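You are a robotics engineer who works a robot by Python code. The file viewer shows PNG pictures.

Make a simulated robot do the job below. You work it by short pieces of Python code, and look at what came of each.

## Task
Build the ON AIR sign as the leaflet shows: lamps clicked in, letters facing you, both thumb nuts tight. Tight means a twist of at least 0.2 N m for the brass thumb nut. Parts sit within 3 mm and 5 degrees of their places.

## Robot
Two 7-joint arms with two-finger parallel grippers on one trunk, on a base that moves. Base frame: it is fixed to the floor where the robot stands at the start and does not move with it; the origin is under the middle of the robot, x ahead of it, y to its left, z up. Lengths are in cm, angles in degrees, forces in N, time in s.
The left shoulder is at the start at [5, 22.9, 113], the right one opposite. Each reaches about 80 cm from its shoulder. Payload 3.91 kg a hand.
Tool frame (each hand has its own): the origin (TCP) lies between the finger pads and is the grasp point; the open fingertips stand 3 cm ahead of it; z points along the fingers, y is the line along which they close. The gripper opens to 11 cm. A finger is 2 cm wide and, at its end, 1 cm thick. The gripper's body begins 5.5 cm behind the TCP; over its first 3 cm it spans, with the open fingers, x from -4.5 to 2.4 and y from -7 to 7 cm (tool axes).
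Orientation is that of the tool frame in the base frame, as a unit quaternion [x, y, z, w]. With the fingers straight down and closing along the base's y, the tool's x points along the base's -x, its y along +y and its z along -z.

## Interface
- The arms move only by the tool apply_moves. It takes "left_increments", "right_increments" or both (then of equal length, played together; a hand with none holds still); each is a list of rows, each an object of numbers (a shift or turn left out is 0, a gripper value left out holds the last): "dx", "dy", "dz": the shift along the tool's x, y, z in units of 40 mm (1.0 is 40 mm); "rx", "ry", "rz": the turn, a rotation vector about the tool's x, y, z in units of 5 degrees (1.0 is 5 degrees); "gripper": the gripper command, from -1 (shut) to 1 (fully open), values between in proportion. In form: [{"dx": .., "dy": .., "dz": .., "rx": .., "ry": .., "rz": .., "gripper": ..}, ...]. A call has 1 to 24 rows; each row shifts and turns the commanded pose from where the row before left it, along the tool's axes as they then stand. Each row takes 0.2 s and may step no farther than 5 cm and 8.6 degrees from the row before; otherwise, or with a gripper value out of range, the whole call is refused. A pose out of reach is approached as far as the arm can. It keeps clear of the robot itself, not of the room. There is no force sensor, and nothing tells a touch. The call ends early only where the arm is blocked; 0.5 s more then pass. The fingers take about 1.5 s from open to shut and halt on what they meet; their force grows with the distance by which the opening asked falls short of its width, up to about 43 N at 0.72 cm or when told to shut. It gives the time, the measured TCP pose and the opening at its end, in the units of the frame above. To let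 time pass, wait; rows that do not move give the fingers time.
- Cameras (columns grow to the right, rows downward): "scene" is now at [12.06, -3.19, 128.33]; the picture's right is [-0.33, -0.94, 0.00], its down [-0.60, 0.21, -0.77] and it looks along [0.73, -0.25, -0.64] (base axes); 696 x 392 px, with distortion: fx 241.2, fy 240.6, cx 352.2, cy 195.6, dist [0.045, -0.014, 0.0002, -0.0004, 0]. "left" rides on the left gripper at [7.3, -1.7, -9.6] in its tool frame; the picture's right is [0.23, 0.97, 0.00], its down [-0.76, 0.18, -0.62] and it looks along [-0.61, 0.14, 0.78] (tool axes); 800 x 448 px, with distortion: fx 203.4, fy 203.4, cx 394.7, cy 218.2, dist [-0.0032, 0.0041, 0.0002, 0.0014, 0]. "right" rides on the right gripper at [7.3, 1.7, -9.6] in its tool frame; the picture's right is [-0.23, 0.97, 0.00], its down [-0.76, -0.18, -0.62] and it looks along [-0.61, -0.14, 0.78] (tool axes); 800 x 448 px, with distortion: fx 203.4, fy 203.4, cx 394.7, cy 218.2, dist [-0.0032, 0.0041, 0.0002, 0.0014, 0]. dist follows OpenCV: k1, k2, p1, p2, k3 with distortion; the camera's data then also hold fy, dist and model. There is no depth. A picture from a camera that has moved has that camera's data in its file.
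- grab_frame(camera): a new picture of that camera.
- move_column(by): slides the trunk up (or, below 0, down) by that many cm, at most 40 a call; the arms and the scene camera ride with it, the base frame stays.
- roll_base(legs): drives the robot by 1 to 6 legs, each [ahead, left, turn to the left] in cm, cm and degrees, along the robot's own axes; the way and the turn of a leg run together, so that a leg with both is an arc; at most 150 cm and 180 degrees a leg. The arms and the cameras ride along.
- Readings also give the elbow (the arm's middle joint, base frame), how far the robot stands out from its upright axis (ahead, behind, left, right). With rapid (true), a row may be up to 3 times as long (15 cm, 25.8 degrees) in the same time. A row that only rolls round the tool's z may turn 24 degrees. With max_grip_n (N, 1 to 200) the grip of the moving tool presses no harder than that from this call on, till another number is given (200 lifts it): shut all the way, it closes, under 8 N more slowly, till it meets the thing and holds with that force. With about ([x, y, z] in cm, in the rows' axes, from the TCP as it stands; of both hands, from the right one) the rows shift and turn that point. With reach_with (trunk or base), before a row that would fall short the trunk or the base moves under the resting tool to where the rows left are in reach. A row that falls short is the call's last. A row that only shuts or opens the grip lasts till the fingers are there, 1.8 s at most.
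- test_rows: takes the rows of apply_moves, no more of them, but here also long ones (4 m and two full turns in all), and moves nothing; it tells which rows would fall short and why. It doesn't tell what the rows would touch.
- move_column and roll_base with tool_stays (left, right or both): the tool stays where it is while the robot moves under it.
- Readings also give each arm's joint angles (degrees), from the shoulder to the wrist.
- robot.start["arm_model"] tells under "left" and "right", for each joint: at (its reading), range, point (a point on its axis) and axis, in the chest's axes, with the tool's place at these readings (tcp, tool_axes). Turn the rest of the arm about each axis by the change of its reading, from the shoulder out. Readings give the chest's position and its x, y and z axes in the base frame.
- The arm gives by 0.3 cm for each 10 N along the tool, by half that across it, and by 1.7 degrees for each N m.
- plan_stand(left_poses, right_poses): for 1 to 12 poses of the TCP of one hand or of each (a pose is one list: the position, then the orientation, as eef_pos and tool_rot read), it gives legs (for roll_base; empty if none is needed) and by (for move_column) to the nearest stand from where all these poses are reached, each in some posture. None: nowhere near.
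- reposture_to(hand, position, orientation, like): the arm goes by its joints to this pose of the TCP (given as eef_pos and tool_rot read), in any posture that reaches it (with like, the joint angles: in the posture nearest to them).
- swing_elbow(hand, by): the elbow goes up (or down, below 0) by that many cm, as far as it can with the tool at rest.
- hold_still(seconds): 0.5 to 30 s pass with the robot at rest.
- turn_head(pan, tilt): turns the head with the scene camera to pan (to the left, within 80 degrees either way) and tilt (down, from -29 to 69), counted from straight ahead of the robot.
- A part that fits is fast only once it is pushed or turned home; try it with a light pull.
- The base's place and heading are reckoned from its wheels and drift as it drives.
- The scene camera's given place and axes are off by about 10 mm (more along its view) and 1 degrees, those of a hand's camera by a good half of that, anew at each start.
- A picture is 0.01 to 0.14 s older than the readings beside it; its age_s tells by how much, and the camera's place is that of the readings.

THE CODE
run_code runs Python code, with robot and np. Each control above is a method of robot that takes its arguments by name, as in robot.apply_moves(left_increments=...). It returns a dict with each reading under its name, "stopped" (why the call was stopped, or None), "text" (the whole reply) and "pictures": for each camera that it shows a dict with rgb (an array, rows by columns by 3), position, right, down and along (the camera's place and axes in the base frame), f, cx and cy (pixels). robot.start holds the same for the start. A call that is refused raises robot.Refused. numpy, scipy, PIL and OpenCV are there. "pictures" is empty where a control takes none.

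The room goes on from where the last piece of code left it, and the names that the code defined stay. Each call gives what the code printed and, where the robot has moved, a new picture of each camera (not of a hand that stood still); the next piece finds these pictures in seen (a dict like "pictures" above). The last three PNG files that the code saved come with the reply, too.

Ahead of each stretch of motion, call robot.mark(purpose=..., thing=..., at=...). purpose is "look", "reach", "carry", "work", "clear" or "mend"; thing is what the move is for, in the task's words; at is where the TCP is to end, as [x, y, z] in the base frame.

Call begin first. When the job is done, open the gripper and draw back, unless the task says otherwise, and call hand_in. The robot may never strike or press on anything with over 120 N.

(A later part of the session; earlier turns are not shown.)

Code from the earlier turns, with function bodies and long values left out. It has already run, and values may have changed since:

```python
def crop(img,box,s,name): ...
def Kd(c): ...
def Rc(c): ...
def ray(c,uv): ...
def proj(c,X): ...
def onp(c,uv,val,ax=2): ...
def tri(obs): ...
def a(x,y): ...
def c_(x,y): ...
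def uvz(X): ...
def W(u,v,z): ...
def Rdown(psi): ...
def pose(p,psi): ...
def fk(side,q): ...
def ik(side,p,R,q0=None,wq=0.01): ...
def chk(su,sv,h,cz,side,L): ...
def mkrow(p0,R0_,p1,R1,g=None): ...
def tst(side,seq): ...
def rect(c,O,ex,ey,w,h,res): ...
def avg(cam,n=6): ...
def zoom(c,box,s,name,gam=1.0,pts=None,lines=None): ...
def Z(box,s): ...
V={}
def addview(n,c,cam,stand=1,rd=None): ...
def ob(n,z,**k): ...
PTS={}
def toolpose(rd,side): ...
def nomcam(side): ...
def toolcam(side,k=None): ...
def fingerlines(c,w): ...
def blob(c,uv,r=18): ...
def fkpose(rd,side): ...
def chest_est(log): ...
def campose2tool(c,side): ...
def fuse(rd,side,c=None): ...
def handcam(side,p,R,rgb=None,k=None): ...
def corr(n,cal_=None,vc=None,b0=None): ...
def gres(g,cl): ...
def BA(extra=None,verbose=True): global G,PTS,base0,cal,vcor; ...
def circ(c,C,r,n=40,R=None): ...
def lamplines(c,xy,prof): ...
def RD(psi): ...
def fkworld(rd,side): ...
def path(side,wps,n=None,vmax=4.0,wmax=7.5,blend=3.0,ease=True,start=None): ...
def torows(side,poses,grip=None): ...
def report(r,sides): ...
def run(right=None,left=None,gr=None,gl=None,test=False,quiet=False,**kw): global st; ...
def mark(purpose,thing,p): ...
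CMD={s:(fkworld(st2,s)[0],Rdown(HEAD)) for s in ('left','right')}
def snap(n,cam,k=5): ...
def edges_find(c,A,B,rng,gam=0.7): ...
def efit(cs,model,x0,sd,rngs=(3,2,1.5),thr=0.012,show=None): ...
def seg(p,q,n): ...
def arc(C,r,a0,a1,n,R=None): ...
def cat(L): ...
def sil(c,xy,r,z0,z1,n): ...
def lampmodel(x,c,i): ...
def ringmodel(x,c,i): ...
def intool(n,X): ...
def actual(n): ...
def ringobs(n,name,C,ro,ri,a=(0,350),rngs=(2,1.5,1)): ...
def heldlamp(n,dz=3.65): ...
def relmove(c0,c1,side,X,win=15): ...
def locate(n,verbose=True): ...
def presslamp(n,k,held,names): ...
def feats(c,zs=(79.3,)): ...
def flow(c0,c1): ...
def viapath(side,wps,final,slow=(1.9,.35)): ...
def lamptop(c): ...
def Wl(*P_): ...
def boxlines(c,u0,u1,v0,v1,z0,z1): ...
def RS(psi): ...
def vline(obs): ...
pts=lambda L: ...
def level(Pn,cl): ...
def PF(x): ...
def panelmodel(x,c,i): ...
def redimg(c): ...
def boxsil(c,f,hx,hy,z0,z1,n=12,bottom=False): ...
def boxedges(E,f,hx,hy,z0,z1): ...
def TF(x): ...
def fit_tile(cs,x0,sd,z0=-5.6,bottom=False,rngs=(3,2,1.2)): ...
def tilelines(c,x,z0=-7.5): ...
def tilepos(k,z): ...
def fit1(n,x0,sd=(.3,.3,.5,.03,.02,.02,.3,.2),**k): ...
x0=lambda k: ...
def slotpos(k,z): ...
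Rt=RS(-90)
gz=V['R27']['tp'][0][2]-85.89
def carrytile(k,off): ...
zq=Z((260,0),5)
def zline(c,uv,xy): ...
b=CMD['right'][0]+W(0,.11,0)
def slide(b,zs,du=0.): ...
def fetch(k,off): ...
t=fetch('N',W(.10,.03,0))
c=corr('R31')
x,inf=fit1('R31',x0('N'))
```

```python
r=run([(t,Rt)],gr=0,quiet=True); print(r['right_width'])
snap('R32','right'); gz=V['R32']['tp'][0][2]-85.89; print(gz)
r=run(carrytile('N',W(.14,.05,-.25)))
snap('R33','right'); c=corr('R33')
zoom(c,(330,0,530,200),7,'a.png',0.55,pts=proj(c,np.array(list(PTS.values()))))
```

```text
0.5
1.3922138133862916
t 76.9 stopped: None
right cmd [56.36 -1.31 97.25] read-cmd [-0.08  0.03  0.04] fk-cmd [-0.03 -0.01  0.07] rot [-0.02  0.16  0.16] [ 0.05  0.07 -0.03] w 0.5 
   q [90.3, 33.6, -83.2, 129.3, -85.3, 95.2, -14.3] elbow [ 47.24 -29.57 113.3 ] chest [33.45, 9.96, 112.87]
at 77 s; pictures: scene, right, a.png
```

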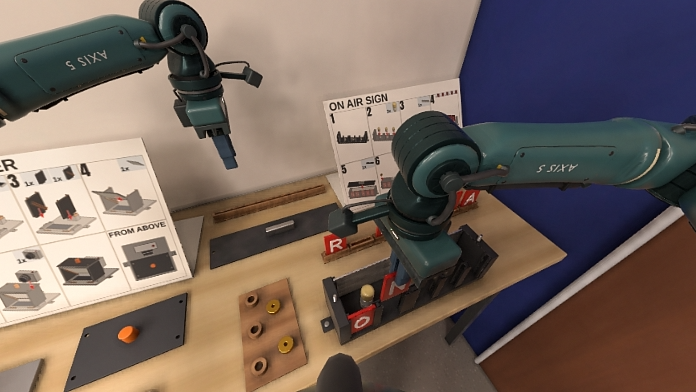

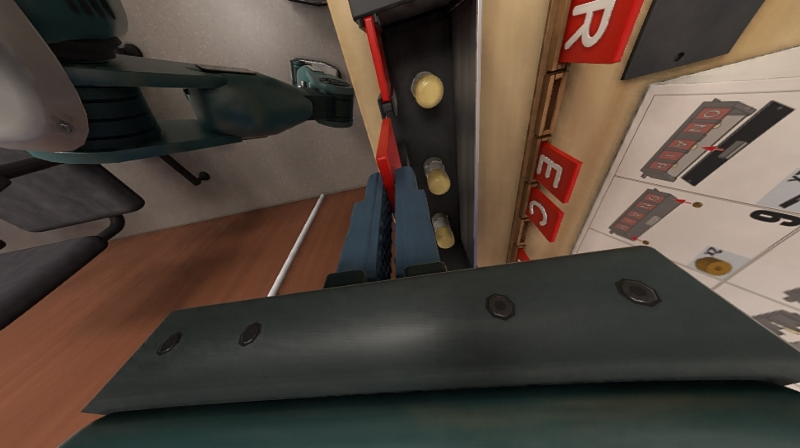

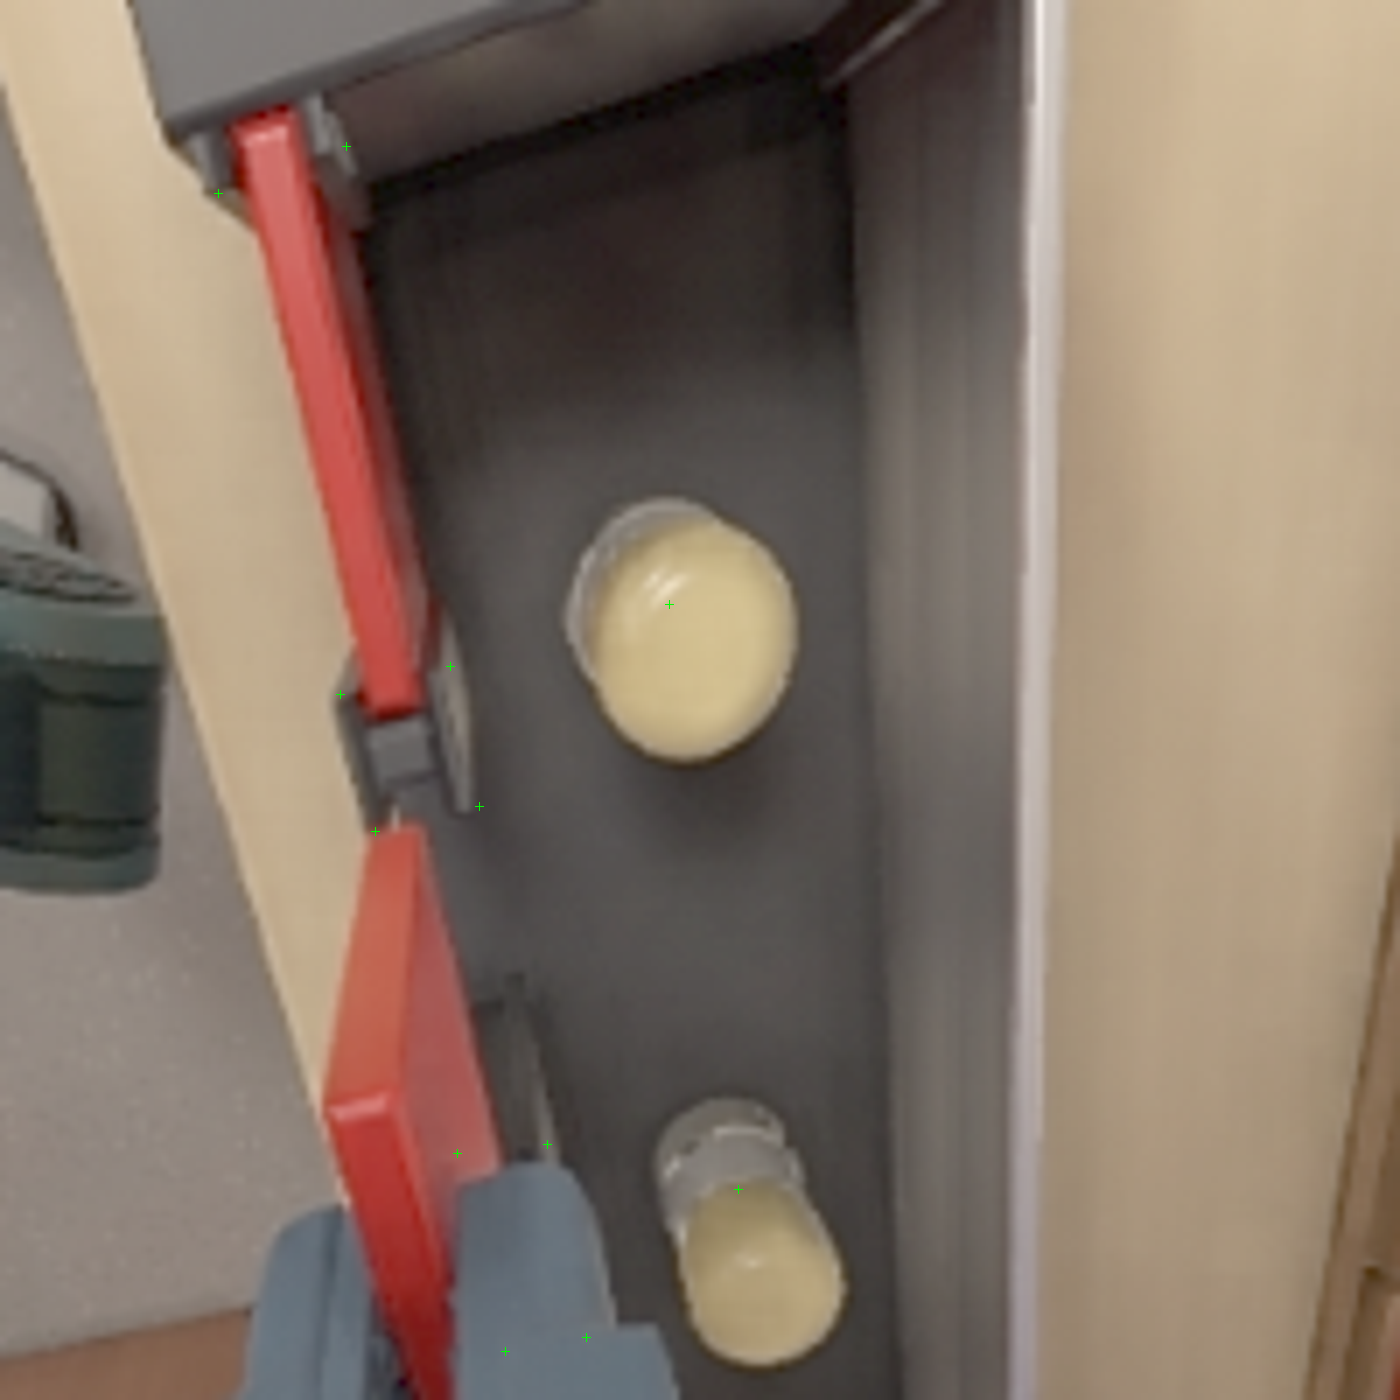

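```python
def tilecheck(n,zq,botF,botB,topF,topB,web,webv):
    c=corr(n); p,R=actual(n); tc=toolcam('right')
    print('tool: top',[onp(tc,zq(*q),gz) for q in(topF,topB)],'bottom',[onp(tc,zq(*q),gz+7.4) for q in(botF,botB)])
    B=np.mean([uvz(onp(c,zq(*q),p[2]-gz-7.4)) for q in(botF,botB)],0); Wb=uvz(onp(c,zq(*web),86.95))
    print('tcp',uvz(p),'off',uvz(p-CMD['right'][0]),'rot',uvz((R*Rt.inv()).as_rotvec(degrees=True)),'\ncorner',B,'web',Wb,'map web',56.49+.0048*(1.6-webv),webv)
    return B,Wb
B,Wb=tilecheck('R33',Z((330,0),7),(372,832),(420,823),(325,1101),(392,1092),(401,750),1.62)
c=corr('R33')
for q in ((367,728),(424,718),(434,770),(380,782),(334,694),(473,808),(362,718),(418,707),(240,122),(290,110)): print(uvz(onp(c,Z((330,0),7)(*q),86.9)))
```

```text
tool: top [array([ 2.5 , -0.27,  1.39]), array([2.46, 0.21, 1.39])] bottom [array([ 2.58, -0.27,  8.79]), array([2.54, 0.27, 8.79])]
tcp [56.29 -1.38 97.22] off [-0.07 -0.07 -0.03] rot [0.03 0.14 0.19] 
corner [56.25  1.18 88.42] web [56.38  1.66 86.95] map web 56.489904 1.62
[56.05  1.96 86.9 ]
[56.71  1.92 86.9 ]
[56.7   1.37 86.9 ]
[56.05  1.39 86.9 ]
[55.77  2.38 86.9 ]
[57.06  0.87 86.9 ]
[56.02  2.07 86.9 ]
[56.67  2.04 86.9 ]
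[56.18  7.04 86.9 ]
[56.66  7.01 86.9 ]
at 77 s; pictures: none, as the robot has not moved
```

```python
def insert(k,du,dv,names):
    b=CMD['right'][0]+W(du,dv,0); e=86.97+gz+7.4; zf=86.76+gz-.25
    mark('carry','letter '+k,[*b[:2],zf+.25])
    r=run([(np.r_[b[:2],e+z],Rt) for z in (1.0,.5,.1,-.3,-.7)])
    snap(names[0],'right',2); lag=V[names[0]]['tp'][0][2]-CMD['right'][0][2]
    d=np.abs(V[names[0]]['c']['rgb'][150:165,372:392].astype(float)-prev[150:165,372:392]).mean(); print('lag',lag,'tile change',d)
    if lag>.3 or d>14: print('NOT IN'); return False
    r=run(slide(b,[e-1.6,e-3,e-4.5,e-5.8,zf+1.0,zf+.4,zf]))
    snap(names[1],'right'); print('tile top',V[names[1]]['tp'][0][2]-gz); zoom(corr(names[1]),(320,60,520,260),5,'a.png',0.5); return True
prev=V['R33']['c']['rgb'].astype(float)
ok=insert('N',.15,.08,['R34','R35'])
```

```text
t 78.1 stopped: None
right cmd [56.51 -1.23 95.06] read-cmd [0.06 0.07 0.34] fk-cmd [0.12 0.01 0.53] rot [-0.27  0.21 -0.09] [-0.28  0.2  -0.06] w 0.5 
   q [88.4, 33.1, -85.1, 128.8, -88.4, 94.3, -14.5] elbow [ 47.41 -29.83 112.22] chest [33.4, 9.98, 112.9]
lag 0.4280541806066651 tile change 9.146666666666667
NOT IN
at 78 s; pictures: scene, right
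```

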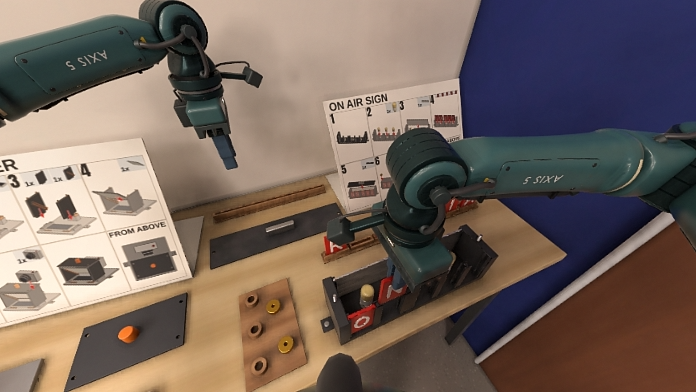

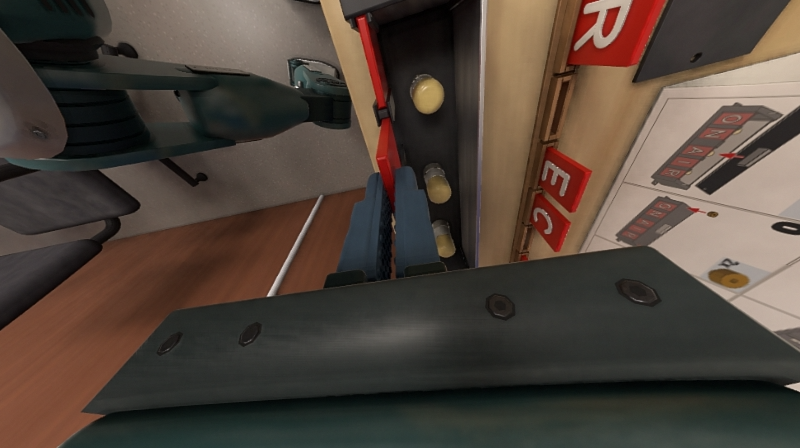

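```python
snap('R34','right',6); snap('S34','scene',6)
c=corr('R34'); zoom(c,(355,85,425,185),13,'a.png',0.55)
zoom(corr('R33'),(355,85,425,185),13,'b.png',0.55)
zoom(corr('S34'),(340,260,440,345),13,'c.png',0.6)
print(uvz(V['R34']['tp'][0]))
```

```text
[56.62 -1.22 95.49]
at 78 s; pictures: a.png, b.png, c.png
```

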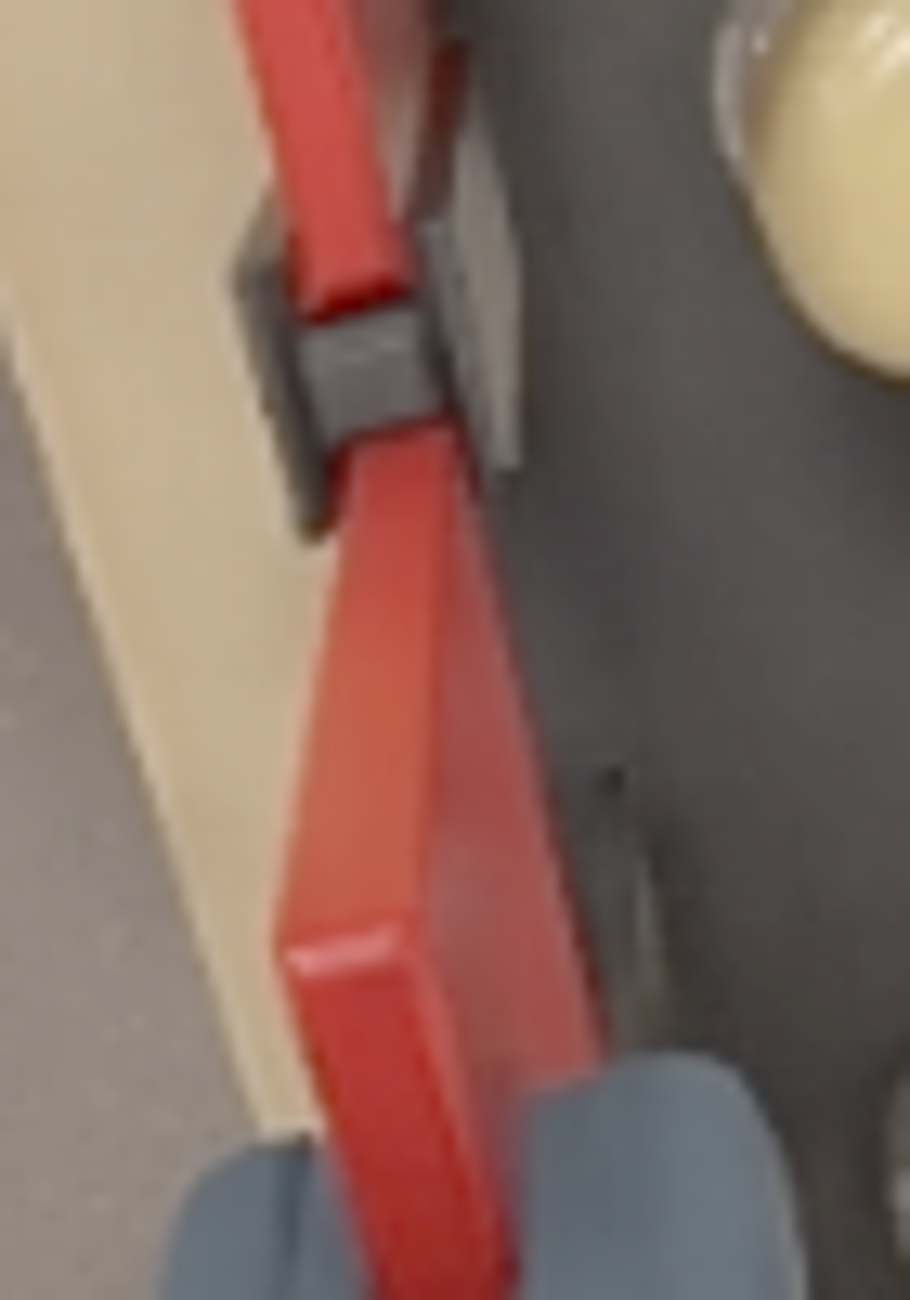

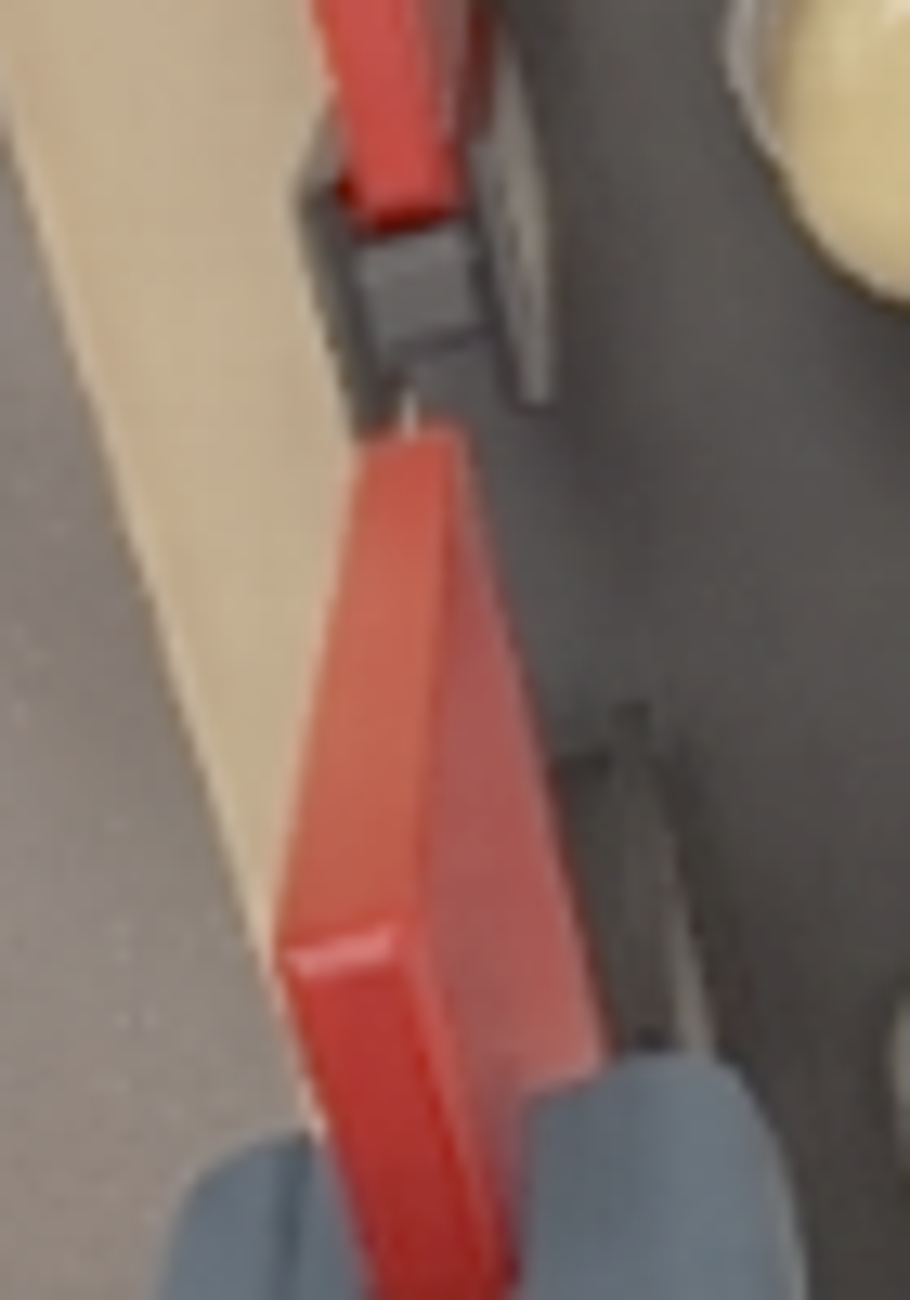

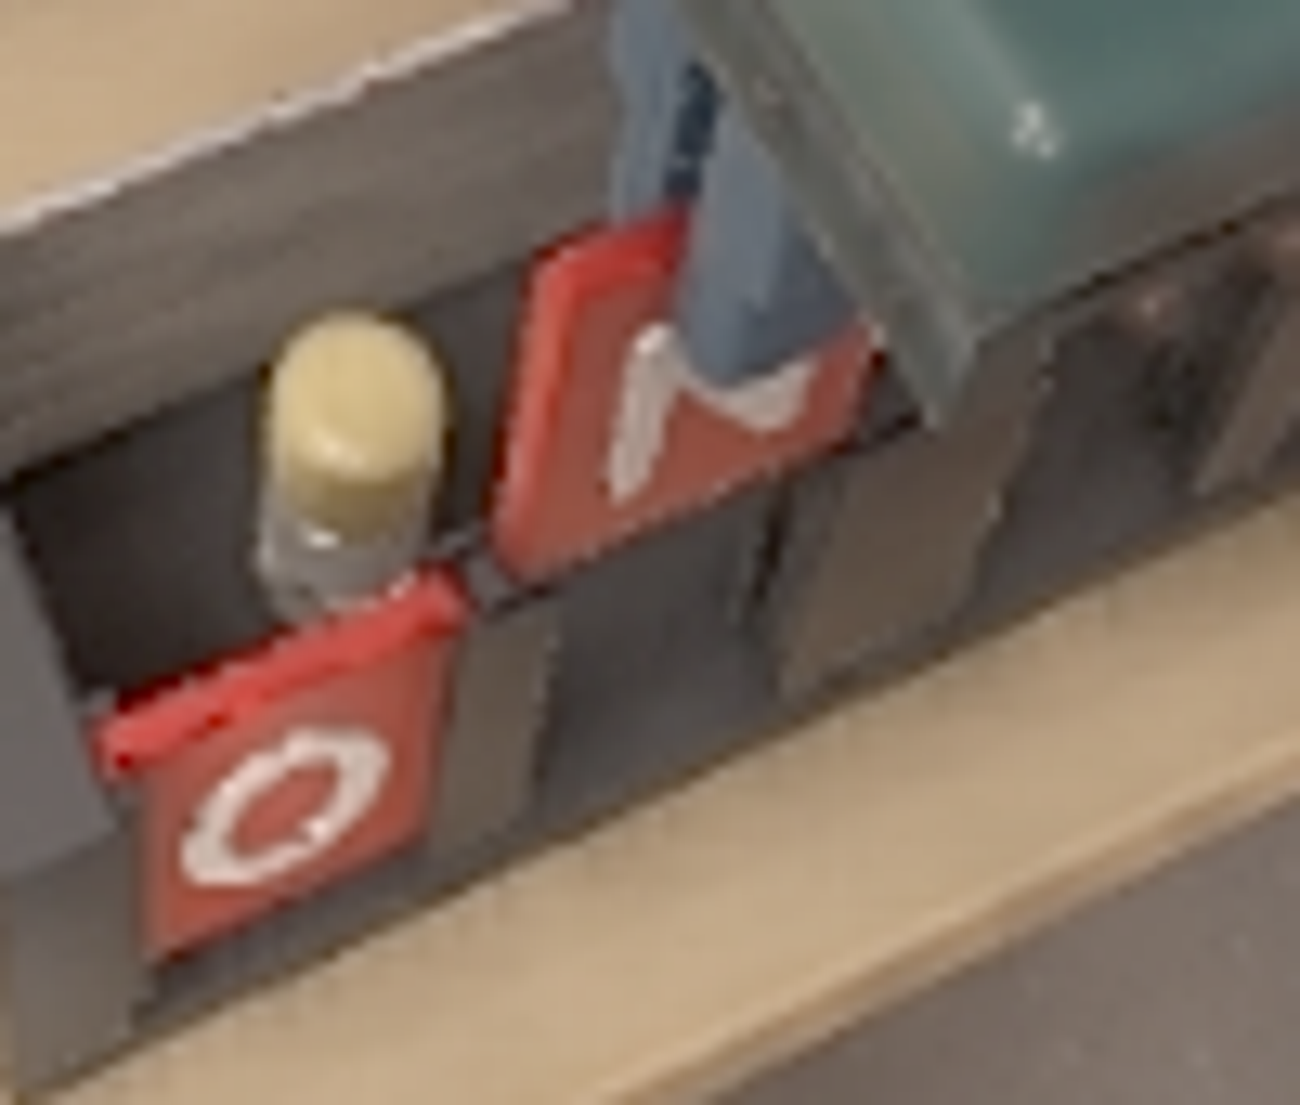

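```python
zq=Z((355,85),13)
for n,tile,web,fl in (('R34',((352,441),(453,422)),((298,330),(418,303),(445,415),(330,440)),((238,285),(312,543),(443,222),(518,465))),('R33',((360,442),(458,424)),((352,248),(470,222),(497,338),(385,365)),((300,205),(360,440),(500,150),(552,400)))):
    c=corr(n); z=actual(n)[0][2]-gz-7.4
    print(n,'z',z,'tile',[uvz(onp(c,zq(*q),z))[:2] for q in tile],'\n web',[uvz(onp(c,zq(*q),86.8))[:2] for q in web],'\n flange',[uvz(onp(c,zq(*q),86.97))[:2] for q in fl])
c=corr('R34'); zoom(c,(330,0,700,200),4,'a.png',0.6,pts=proj(c,np.array(list(PTS.values()))))
```

```text
R34 z 86.69805418060666 tile [array([56.24,  1.33]), array([56.85,  1.3 ])] 
 web [array([56.1 ,  1.99]), array([56.81,  1.97]), array([56.82,  1.36]), array([56.13,  1.39])] 
 flange [array([55.86,  2.32]), array([55.89,  0.9 ]), array([57.06,  2.36]), array([57.19,  1.04])]
R33 z 88.42488584429775 tile [array([55.95,  1.2 ]), array([56.54,  1.16])] 
 web [array([56.01,  1.95]), array([56.76,  1.92]), array([56.78,  1.25]), array([56.04,  1.26])] 
 flange [array([55.77,  2.27]), array([55.79,  0.91]), array([57.04,  2.28]), array([57.05,  0.86])]
at 78 s; pictures: a.png
```

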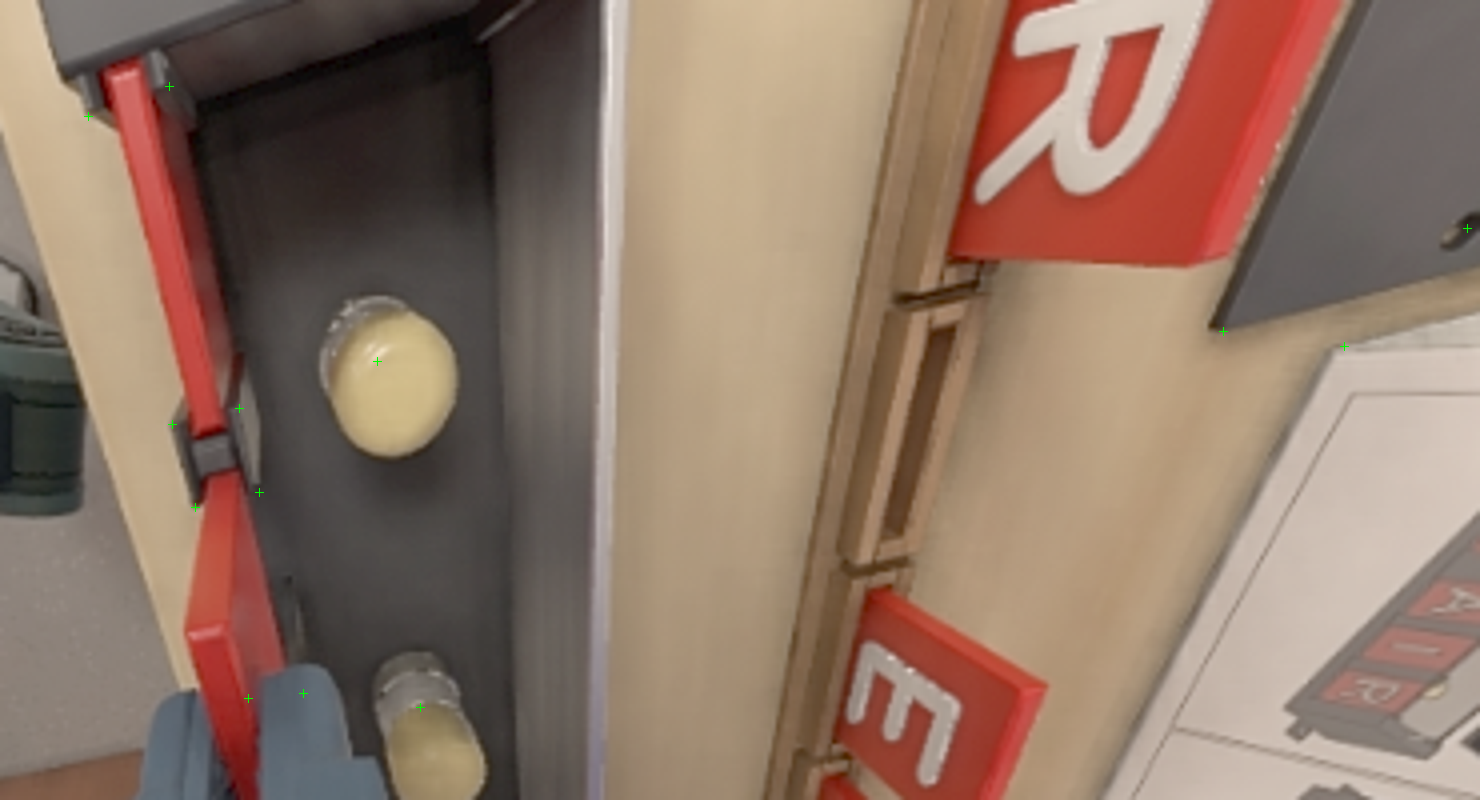

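```python
b=CMD['right'][0]+W(-.09,-.05,0); e=86.97+gz+7.4
mark('mend','letter N',[*b[:2],e-.8])
r=run([(np.r_[b[:2],e+z],Rt) for z in (-.1,-.15,-.45,-.8)])
snap('R34b','right',3); print('lag',V['R34b']['tp'][0][2]-CMD['right'][0][2],uvz(V['R34b']['tp'][0]))
zoom(corr('R34b'),(355,85,425,185),13,'a.png',0.55)
```

```text
t 79.2 stopped: None
right cmd [56.42 -1.28 94.96] read-cmd [ 0.04 -0.01  0.05] fk-cmd [0.02 0.04 0.26] rot [0.05 0.25 0.07] [0.02 0.18 0.21] w 0.5 
   q [87.9, 33.5, -85.4, 129.3, -89.0, 93.8, -14.7] elbow [ 47.01 -29.65 111.9 ] chest [33.46, 9.96, 112.87]
lag 0.0660012178110918 [56.57 -1.34 95.03]
at 79 s; pictures: scene, right, a.png
```

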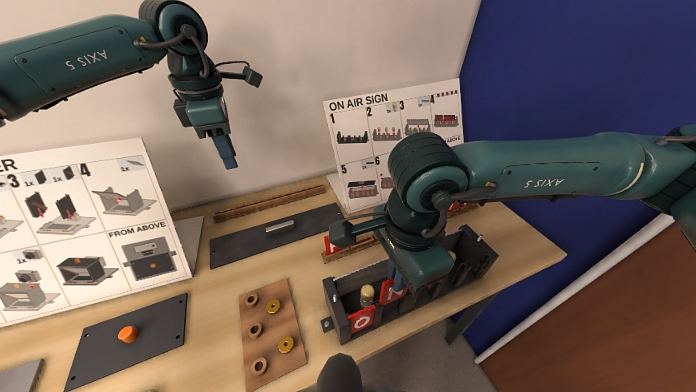

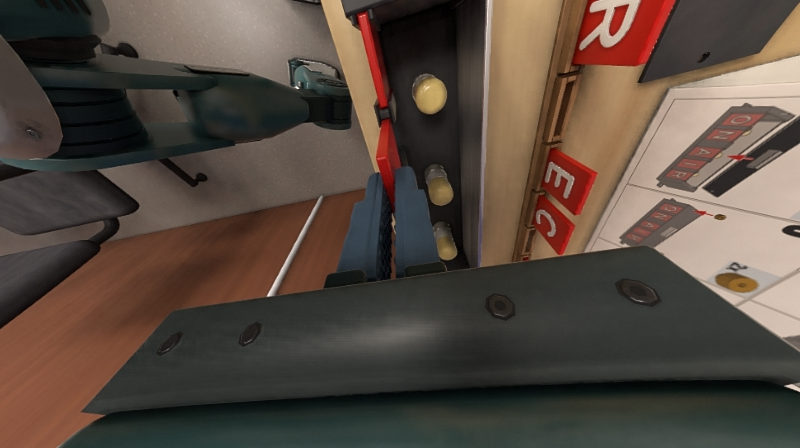

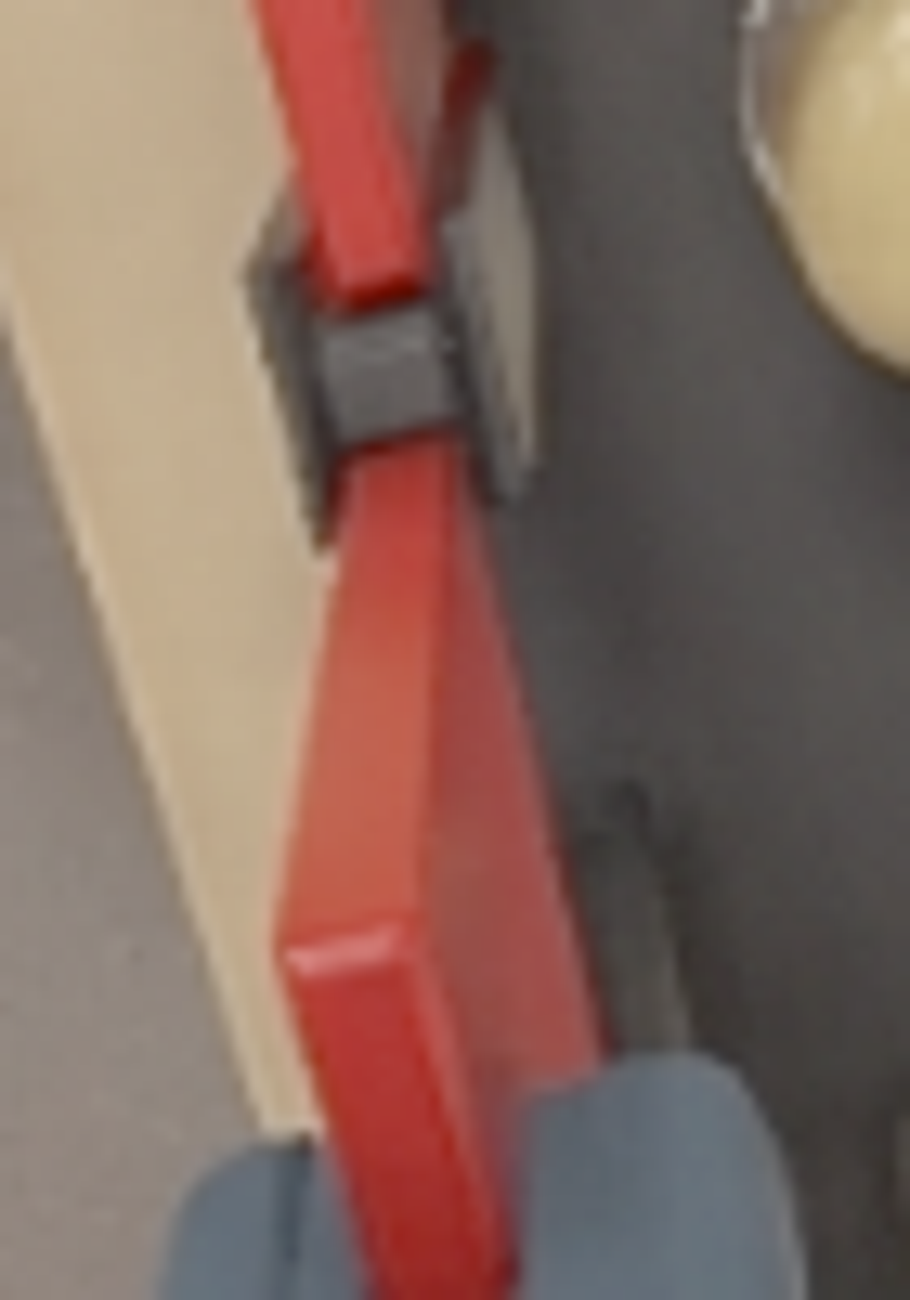

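```python
zf=86.76+gz-.25
mark('carry','letter N',[*b[:2],zf+.25])
r=run(slide(b,[e-1.7,e-3,e-4.5,e-5.8,zf+1.0,zf+.4,zf]))
snap('R35','right'); print('tile top',V['R35']['tp'][0][2]-gz); zoom(corr('R35'),(320,60,520,260),5,'a.png',0.5)
```

```text
t 80.9 stopped: None
right cmd [56.42 -1.28 87.9 ] read-cmd [0.08 0.12 0.2 ] fk-cmd [0.06 0.01 0.33] rot [-0.27  0.21  0.16] [-0.35  0.19  0.08] w 0.5 
   q [80.2, 33.4, -92.8, 128.0, -101.4, 89.0, -15.4] elbow [ 47.01 -29.6  108.21] chest [33.43, 9.99, 112.89]
tile top 86.70344040876752
at 81 s; pictures: scene, right, a.png
```

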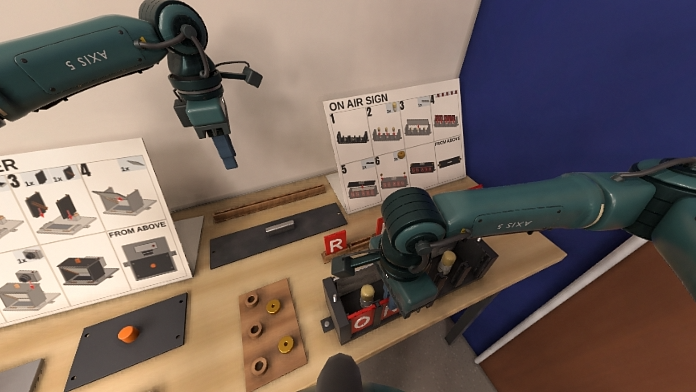

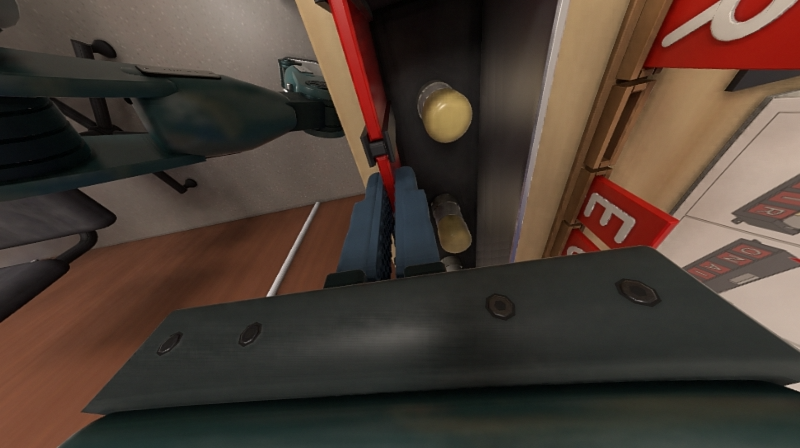

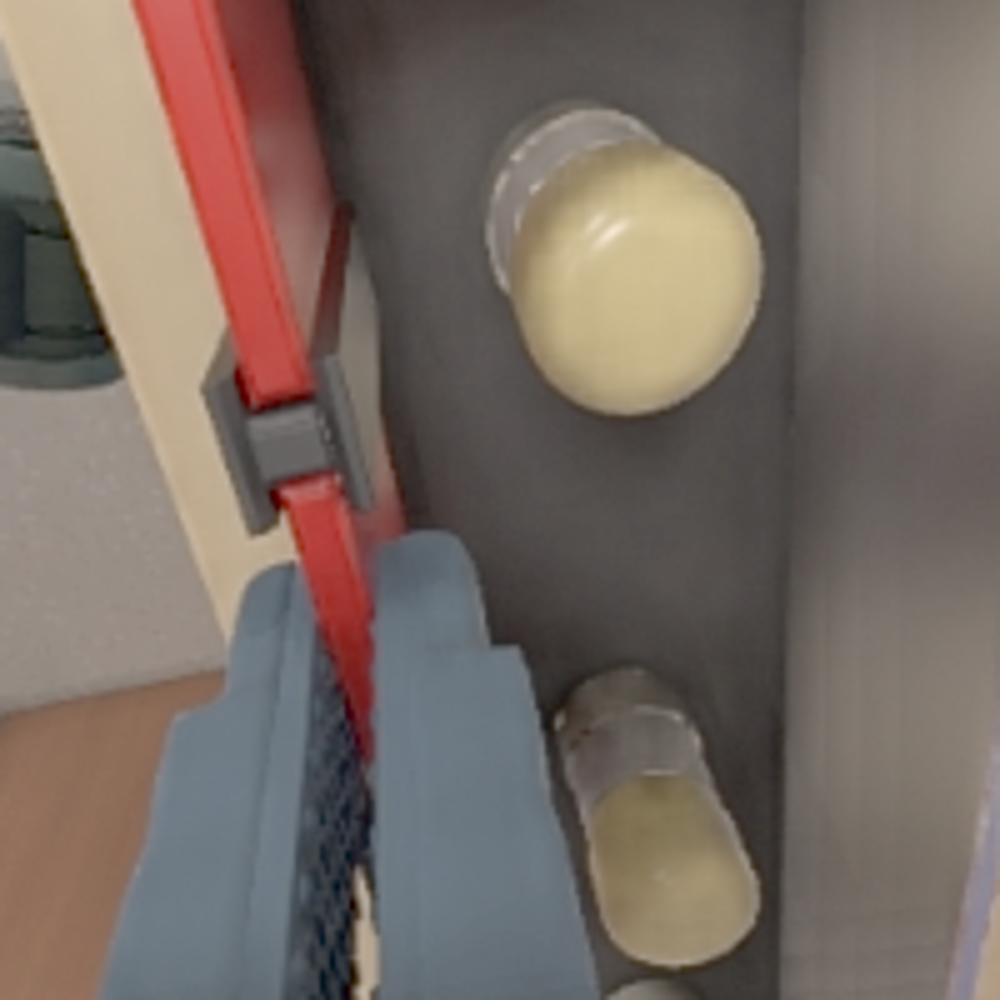

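```python
run([(tilepos('A',93.5),Rt),(tilepos('A',87.2),Rt)],test=True)
t=fetch('A',W(.10,.02,-.12))
snap('R36','right'); c=corr('R36')
zoom(c,(300,60,500,290),5,'a.png',0.8,lines=tilelines(c,x0('A')))
print(intool('R36',tilepos('A',85.89)))
```

```text
2 rows every row is in reach
open 1.49
t 85.3 stopped: None
right cmd [ 74.11 -36.62  87.22] read-cmd [0.19 0.22 0.06] fk-cmd [0.11 0.15 0.59] rot [0.   0.   0.32] [-0.04 -0.23  0.3 ] w 2.02 
   q [82.8, 39.1, -88.5, 53.4, -92.7, 84.0, -96.2] elbow [ 44.7  -31.63 109.37] chest [33.45, 10.0, 112.6]
[-0.06 -0.09  1.42]
at 85 s; pictures: scene, right, a.png
```

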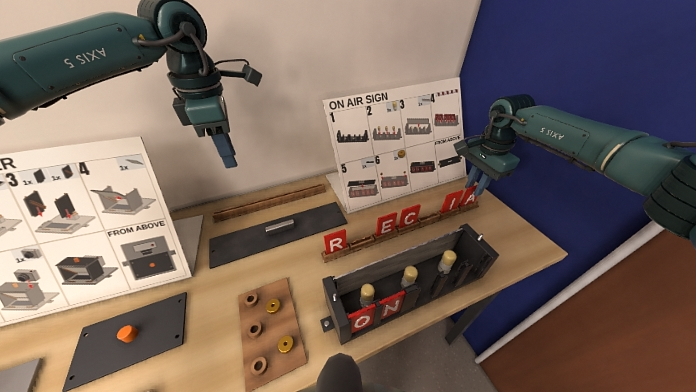

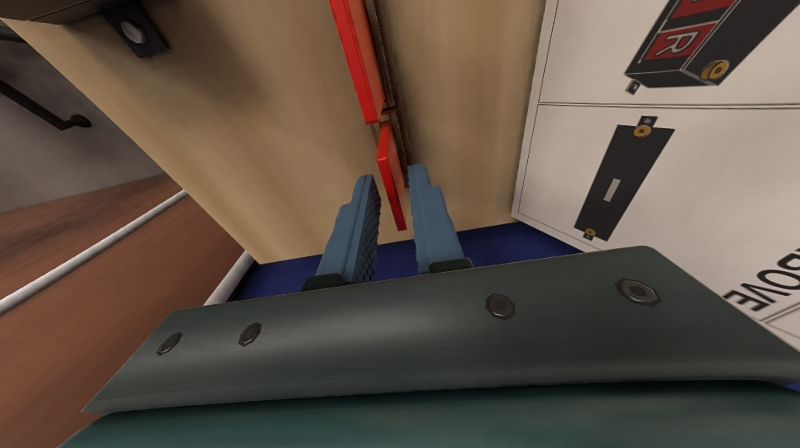

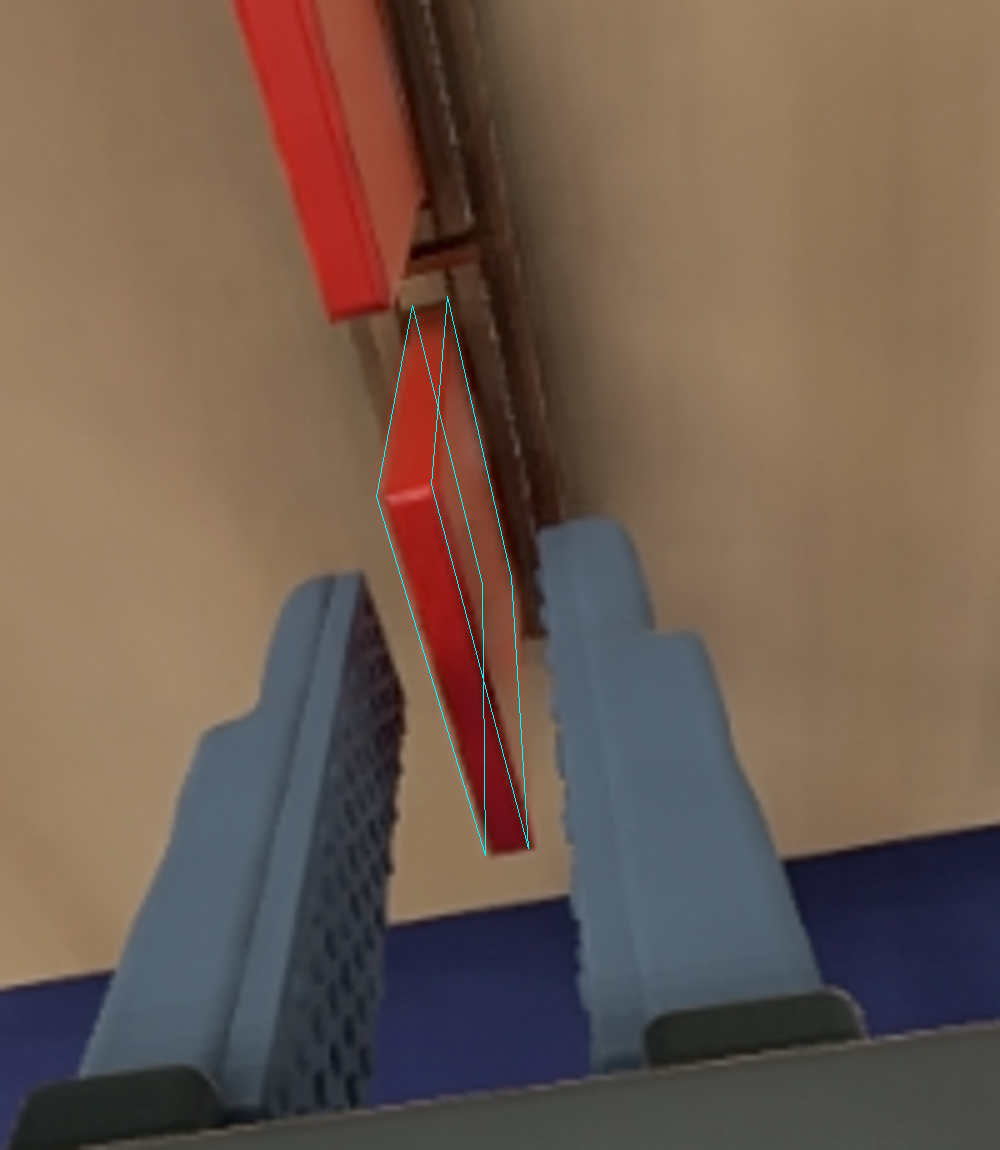

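```python
def carrytile(k,off):
    p0=CMD['right'][0]; h=slotpos(k,86.97+gz+7.4+1.0)-off; d=h-p0; d[2]=0; d/=np.linalg.norm(d)
    mark('carry','letter '+k,slotpos(k,86.75+gz))
    return viapath('right',[([*p0[:2],92.5],Rt),(np.r_[(p0+d*4.5)[:2],98.8],Rt),(np.r_[(h-d*3)[:2],99.2],Rt)],(h,Rt),slow=(1.4,.45))
r=run([(t,Rt)],gr=0,quiet=True); print(r['right_width'])
snap('R37','right'); gz=V['R37']['tp'][0][2]-85.89; print(gz)
pr=carrytile('A',W(.08,-.02,0)); print(np.array([uvz(p) for p,_ in pr[-6:]]))
r=run(pr)
snap('R38','right',6); c=corr('R38')
zoom(c,(345,60,435,185),11,'a.png',0.55,pts=proj(c,np.array(list(PTS.values()))))
```

```text
0.5
1.421729638397636
[[ 62.38 -18.08  99.07]
 [ 60.38 -14.93  99.13]
 [ 58.38 -11.77  99.14]
 [ 56.46  -8.73  98.19]
 [ 56.46  -8.73  97.24]
 [ 56.46  -8.73  96.79]]
t 89.9 stopped: None
right cmd [56.46 -8.73 96.79] read-cmd [0.08 0.22 0.05] fk-cmd [0.   0.1  0.36] rot [ 0.02 -0.16  0.32] [ 0.04 -0.17  0.25] w 0.5 
   q [92.0, 48.2, -85.4, 129.8, -85.2, 93.7, -28.7] elbow [ 40.66 -34.11 113.65] chest [33.4, 10.07, 112.77]
at 90 s; pictures: scene, right, a.png
```

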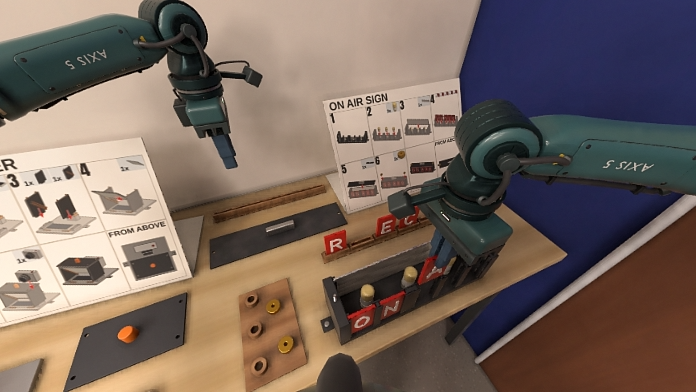

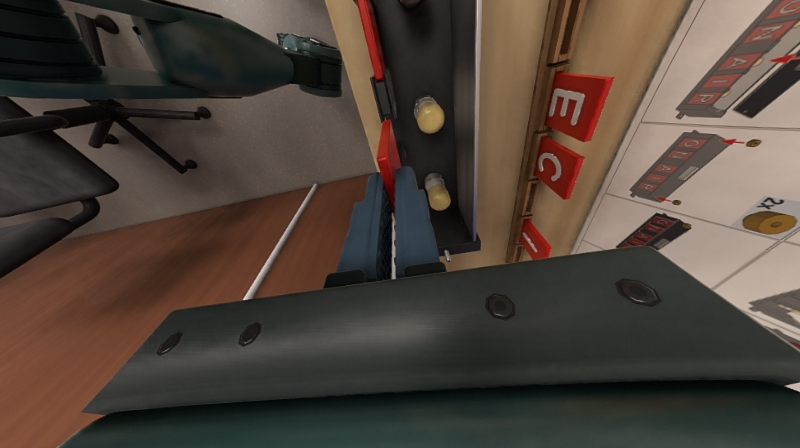

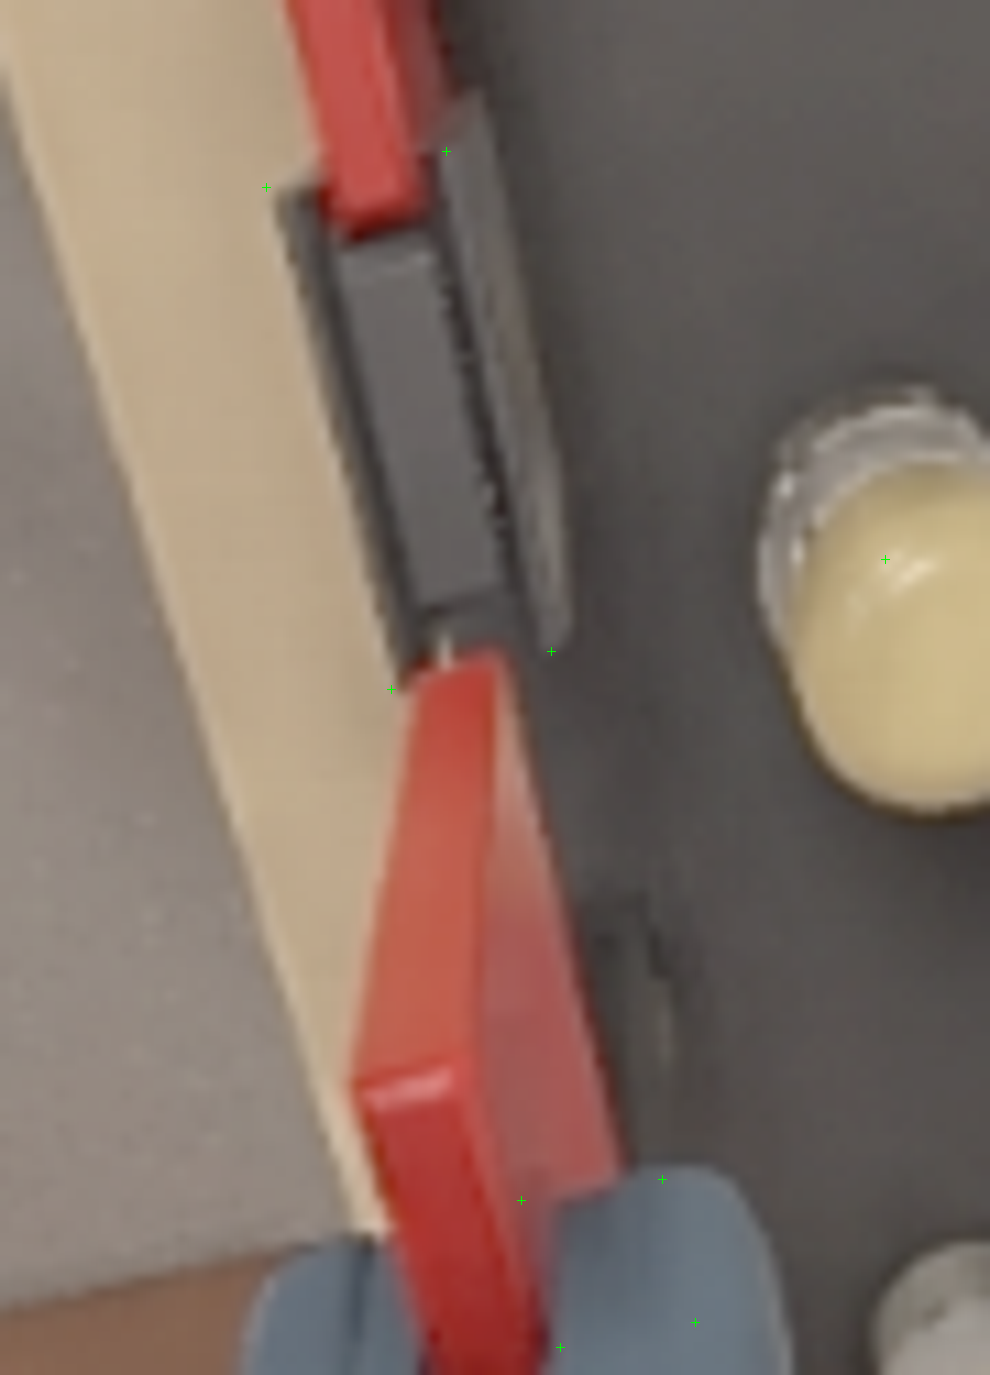

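```python
def gap(n,zq,tile,webtop,fl):
    c=corr(n); p,R=actual(n); z=p[2]-gz-7.4
    Tl=np.array([uvz(onp(c,zq(*q),z))[:2] for q in tile]); Wb=np.array([uvz(onp(c,zq(*q),86.9))[:2] for q in webtop]); F=np.array([uvz(onp(c,zq(*q),86.97))[:2] for q in fl])
    print('tcp',uvz(p),'off',uvz(p-CMD['right'][0]),'rot',uvz((R*Rt.inv()).as_rotvec(degrees=True)),'\ntile',Tl.tolist(),Tl.mean(0),'\nweb',Wb.round(2).tolist(),Wb.mean(0),'\nflange',F.round(2).tolist(),F.mean(0))
gap('R38',Z((345,60),11),((412,672),(501,652)),((345,275),(434,256),(503,583),(420,606)),((274,197),(400,692),(445,158),(553,648)))
```

```text
tcp [56.6  -8.66 96.96] off [0.14 0.07 0.17] rot [-0.02 -0.16  0.29] 
tile [[56.2334635046478, -6.238196812147936], [56.87787352115459, -6.2510168863265765]] [56.56 -6.24] 
web [[56.3, -3.96], [56.93, -3.99], [56.92, -6.06], [56.28, -6.08]] [56.61 -5.02] 
flange [[55.96, -3.42], [55.98, -6.61], [57.14, -3.47], [57.19, -6.56]] [56.57 -5.01]
at 90 s; pictures: none, as the robot has not moved
```

```python
def insert(k,du,dv,hovn,names):
    global b,e
    b=CMD['right'][0]+W(du,dv,0); e=86.97+gz+7.4; zf=86.74+gz-.27; off0=V[hovn]['tp'][0][2]-CMD['right'][0][2]
    mark('carry','letter '+k,[*b[:2],zf+.25])
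    r=run([(np.r_[b[:2],e+z],Rt) for z in (.55,.1,-.35,-.8)])
    snap(names[0],'right',2); lag=V[names[0]]['tp'][0][2]-CMD['right'][0][2]
    d=np.abs(V[names[0]]['c']['rgb'][150:165,376:390].astype(float)-V[hovn]['c']['rgb'][150:165,376:390]).mean(); print('lag',lag,'tile change',d)
    if lag>.28 or d>14: print('NOT IN'); zoom(corr(names[0]),(355,85,425,185),13,'a.png',0.55); return False
    r=run(slide(b,[e-1.7,e-3,e-4.5,e-5.8,zf+1.0,zf+.4,zf]))
    snap(names[1],'right'); print('tile top',V[names[1]]['tp'][0][2]-gz); zoom(corr(names[1]),(320,60,520,260),5,'a.png',0.5); return True
ok=insert('A',0,-.03,'R38',['R39','R40'])
```

```text
t 91.1 stopped: None
right cmd [56.46 -8.76 94.99] read-cmd [0.04 0.1  0.07] fk-cmd [-0.04  0.02  0.23] rot [ 0.09 -0.07  0.32] [ 0.1  -0.1   0.16] w 0.5 
   q [89.6, 48.6, -87.0, 130.1, -88.5, 92.1, -28.9] elbow [ 40.69 -33.97 113.12] chest [33.41, 10.07, 112.77]
lag -0.04616736949040501 tile change 3.1396825396825396
t 92.7 stopped: None
right cmd [56.46 -8.76 87.89] read-cmd [0.1  0.07 0.37] fk-cmd [0.07 0.07 0.54] rot [-0.14 -0.18  0.32] [-0.04 -0.24  0.31] w 0.5 
   q [81.4, 48.1, -92.8, 128.9, -100.5, 86.4, -29.3] elbow [ 40.36 -33.92 109.34] chest [33.38, 10.09, 112.79]
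tile top 86.79625930627077
at 93 s; pictures: scene, right, a.png
```

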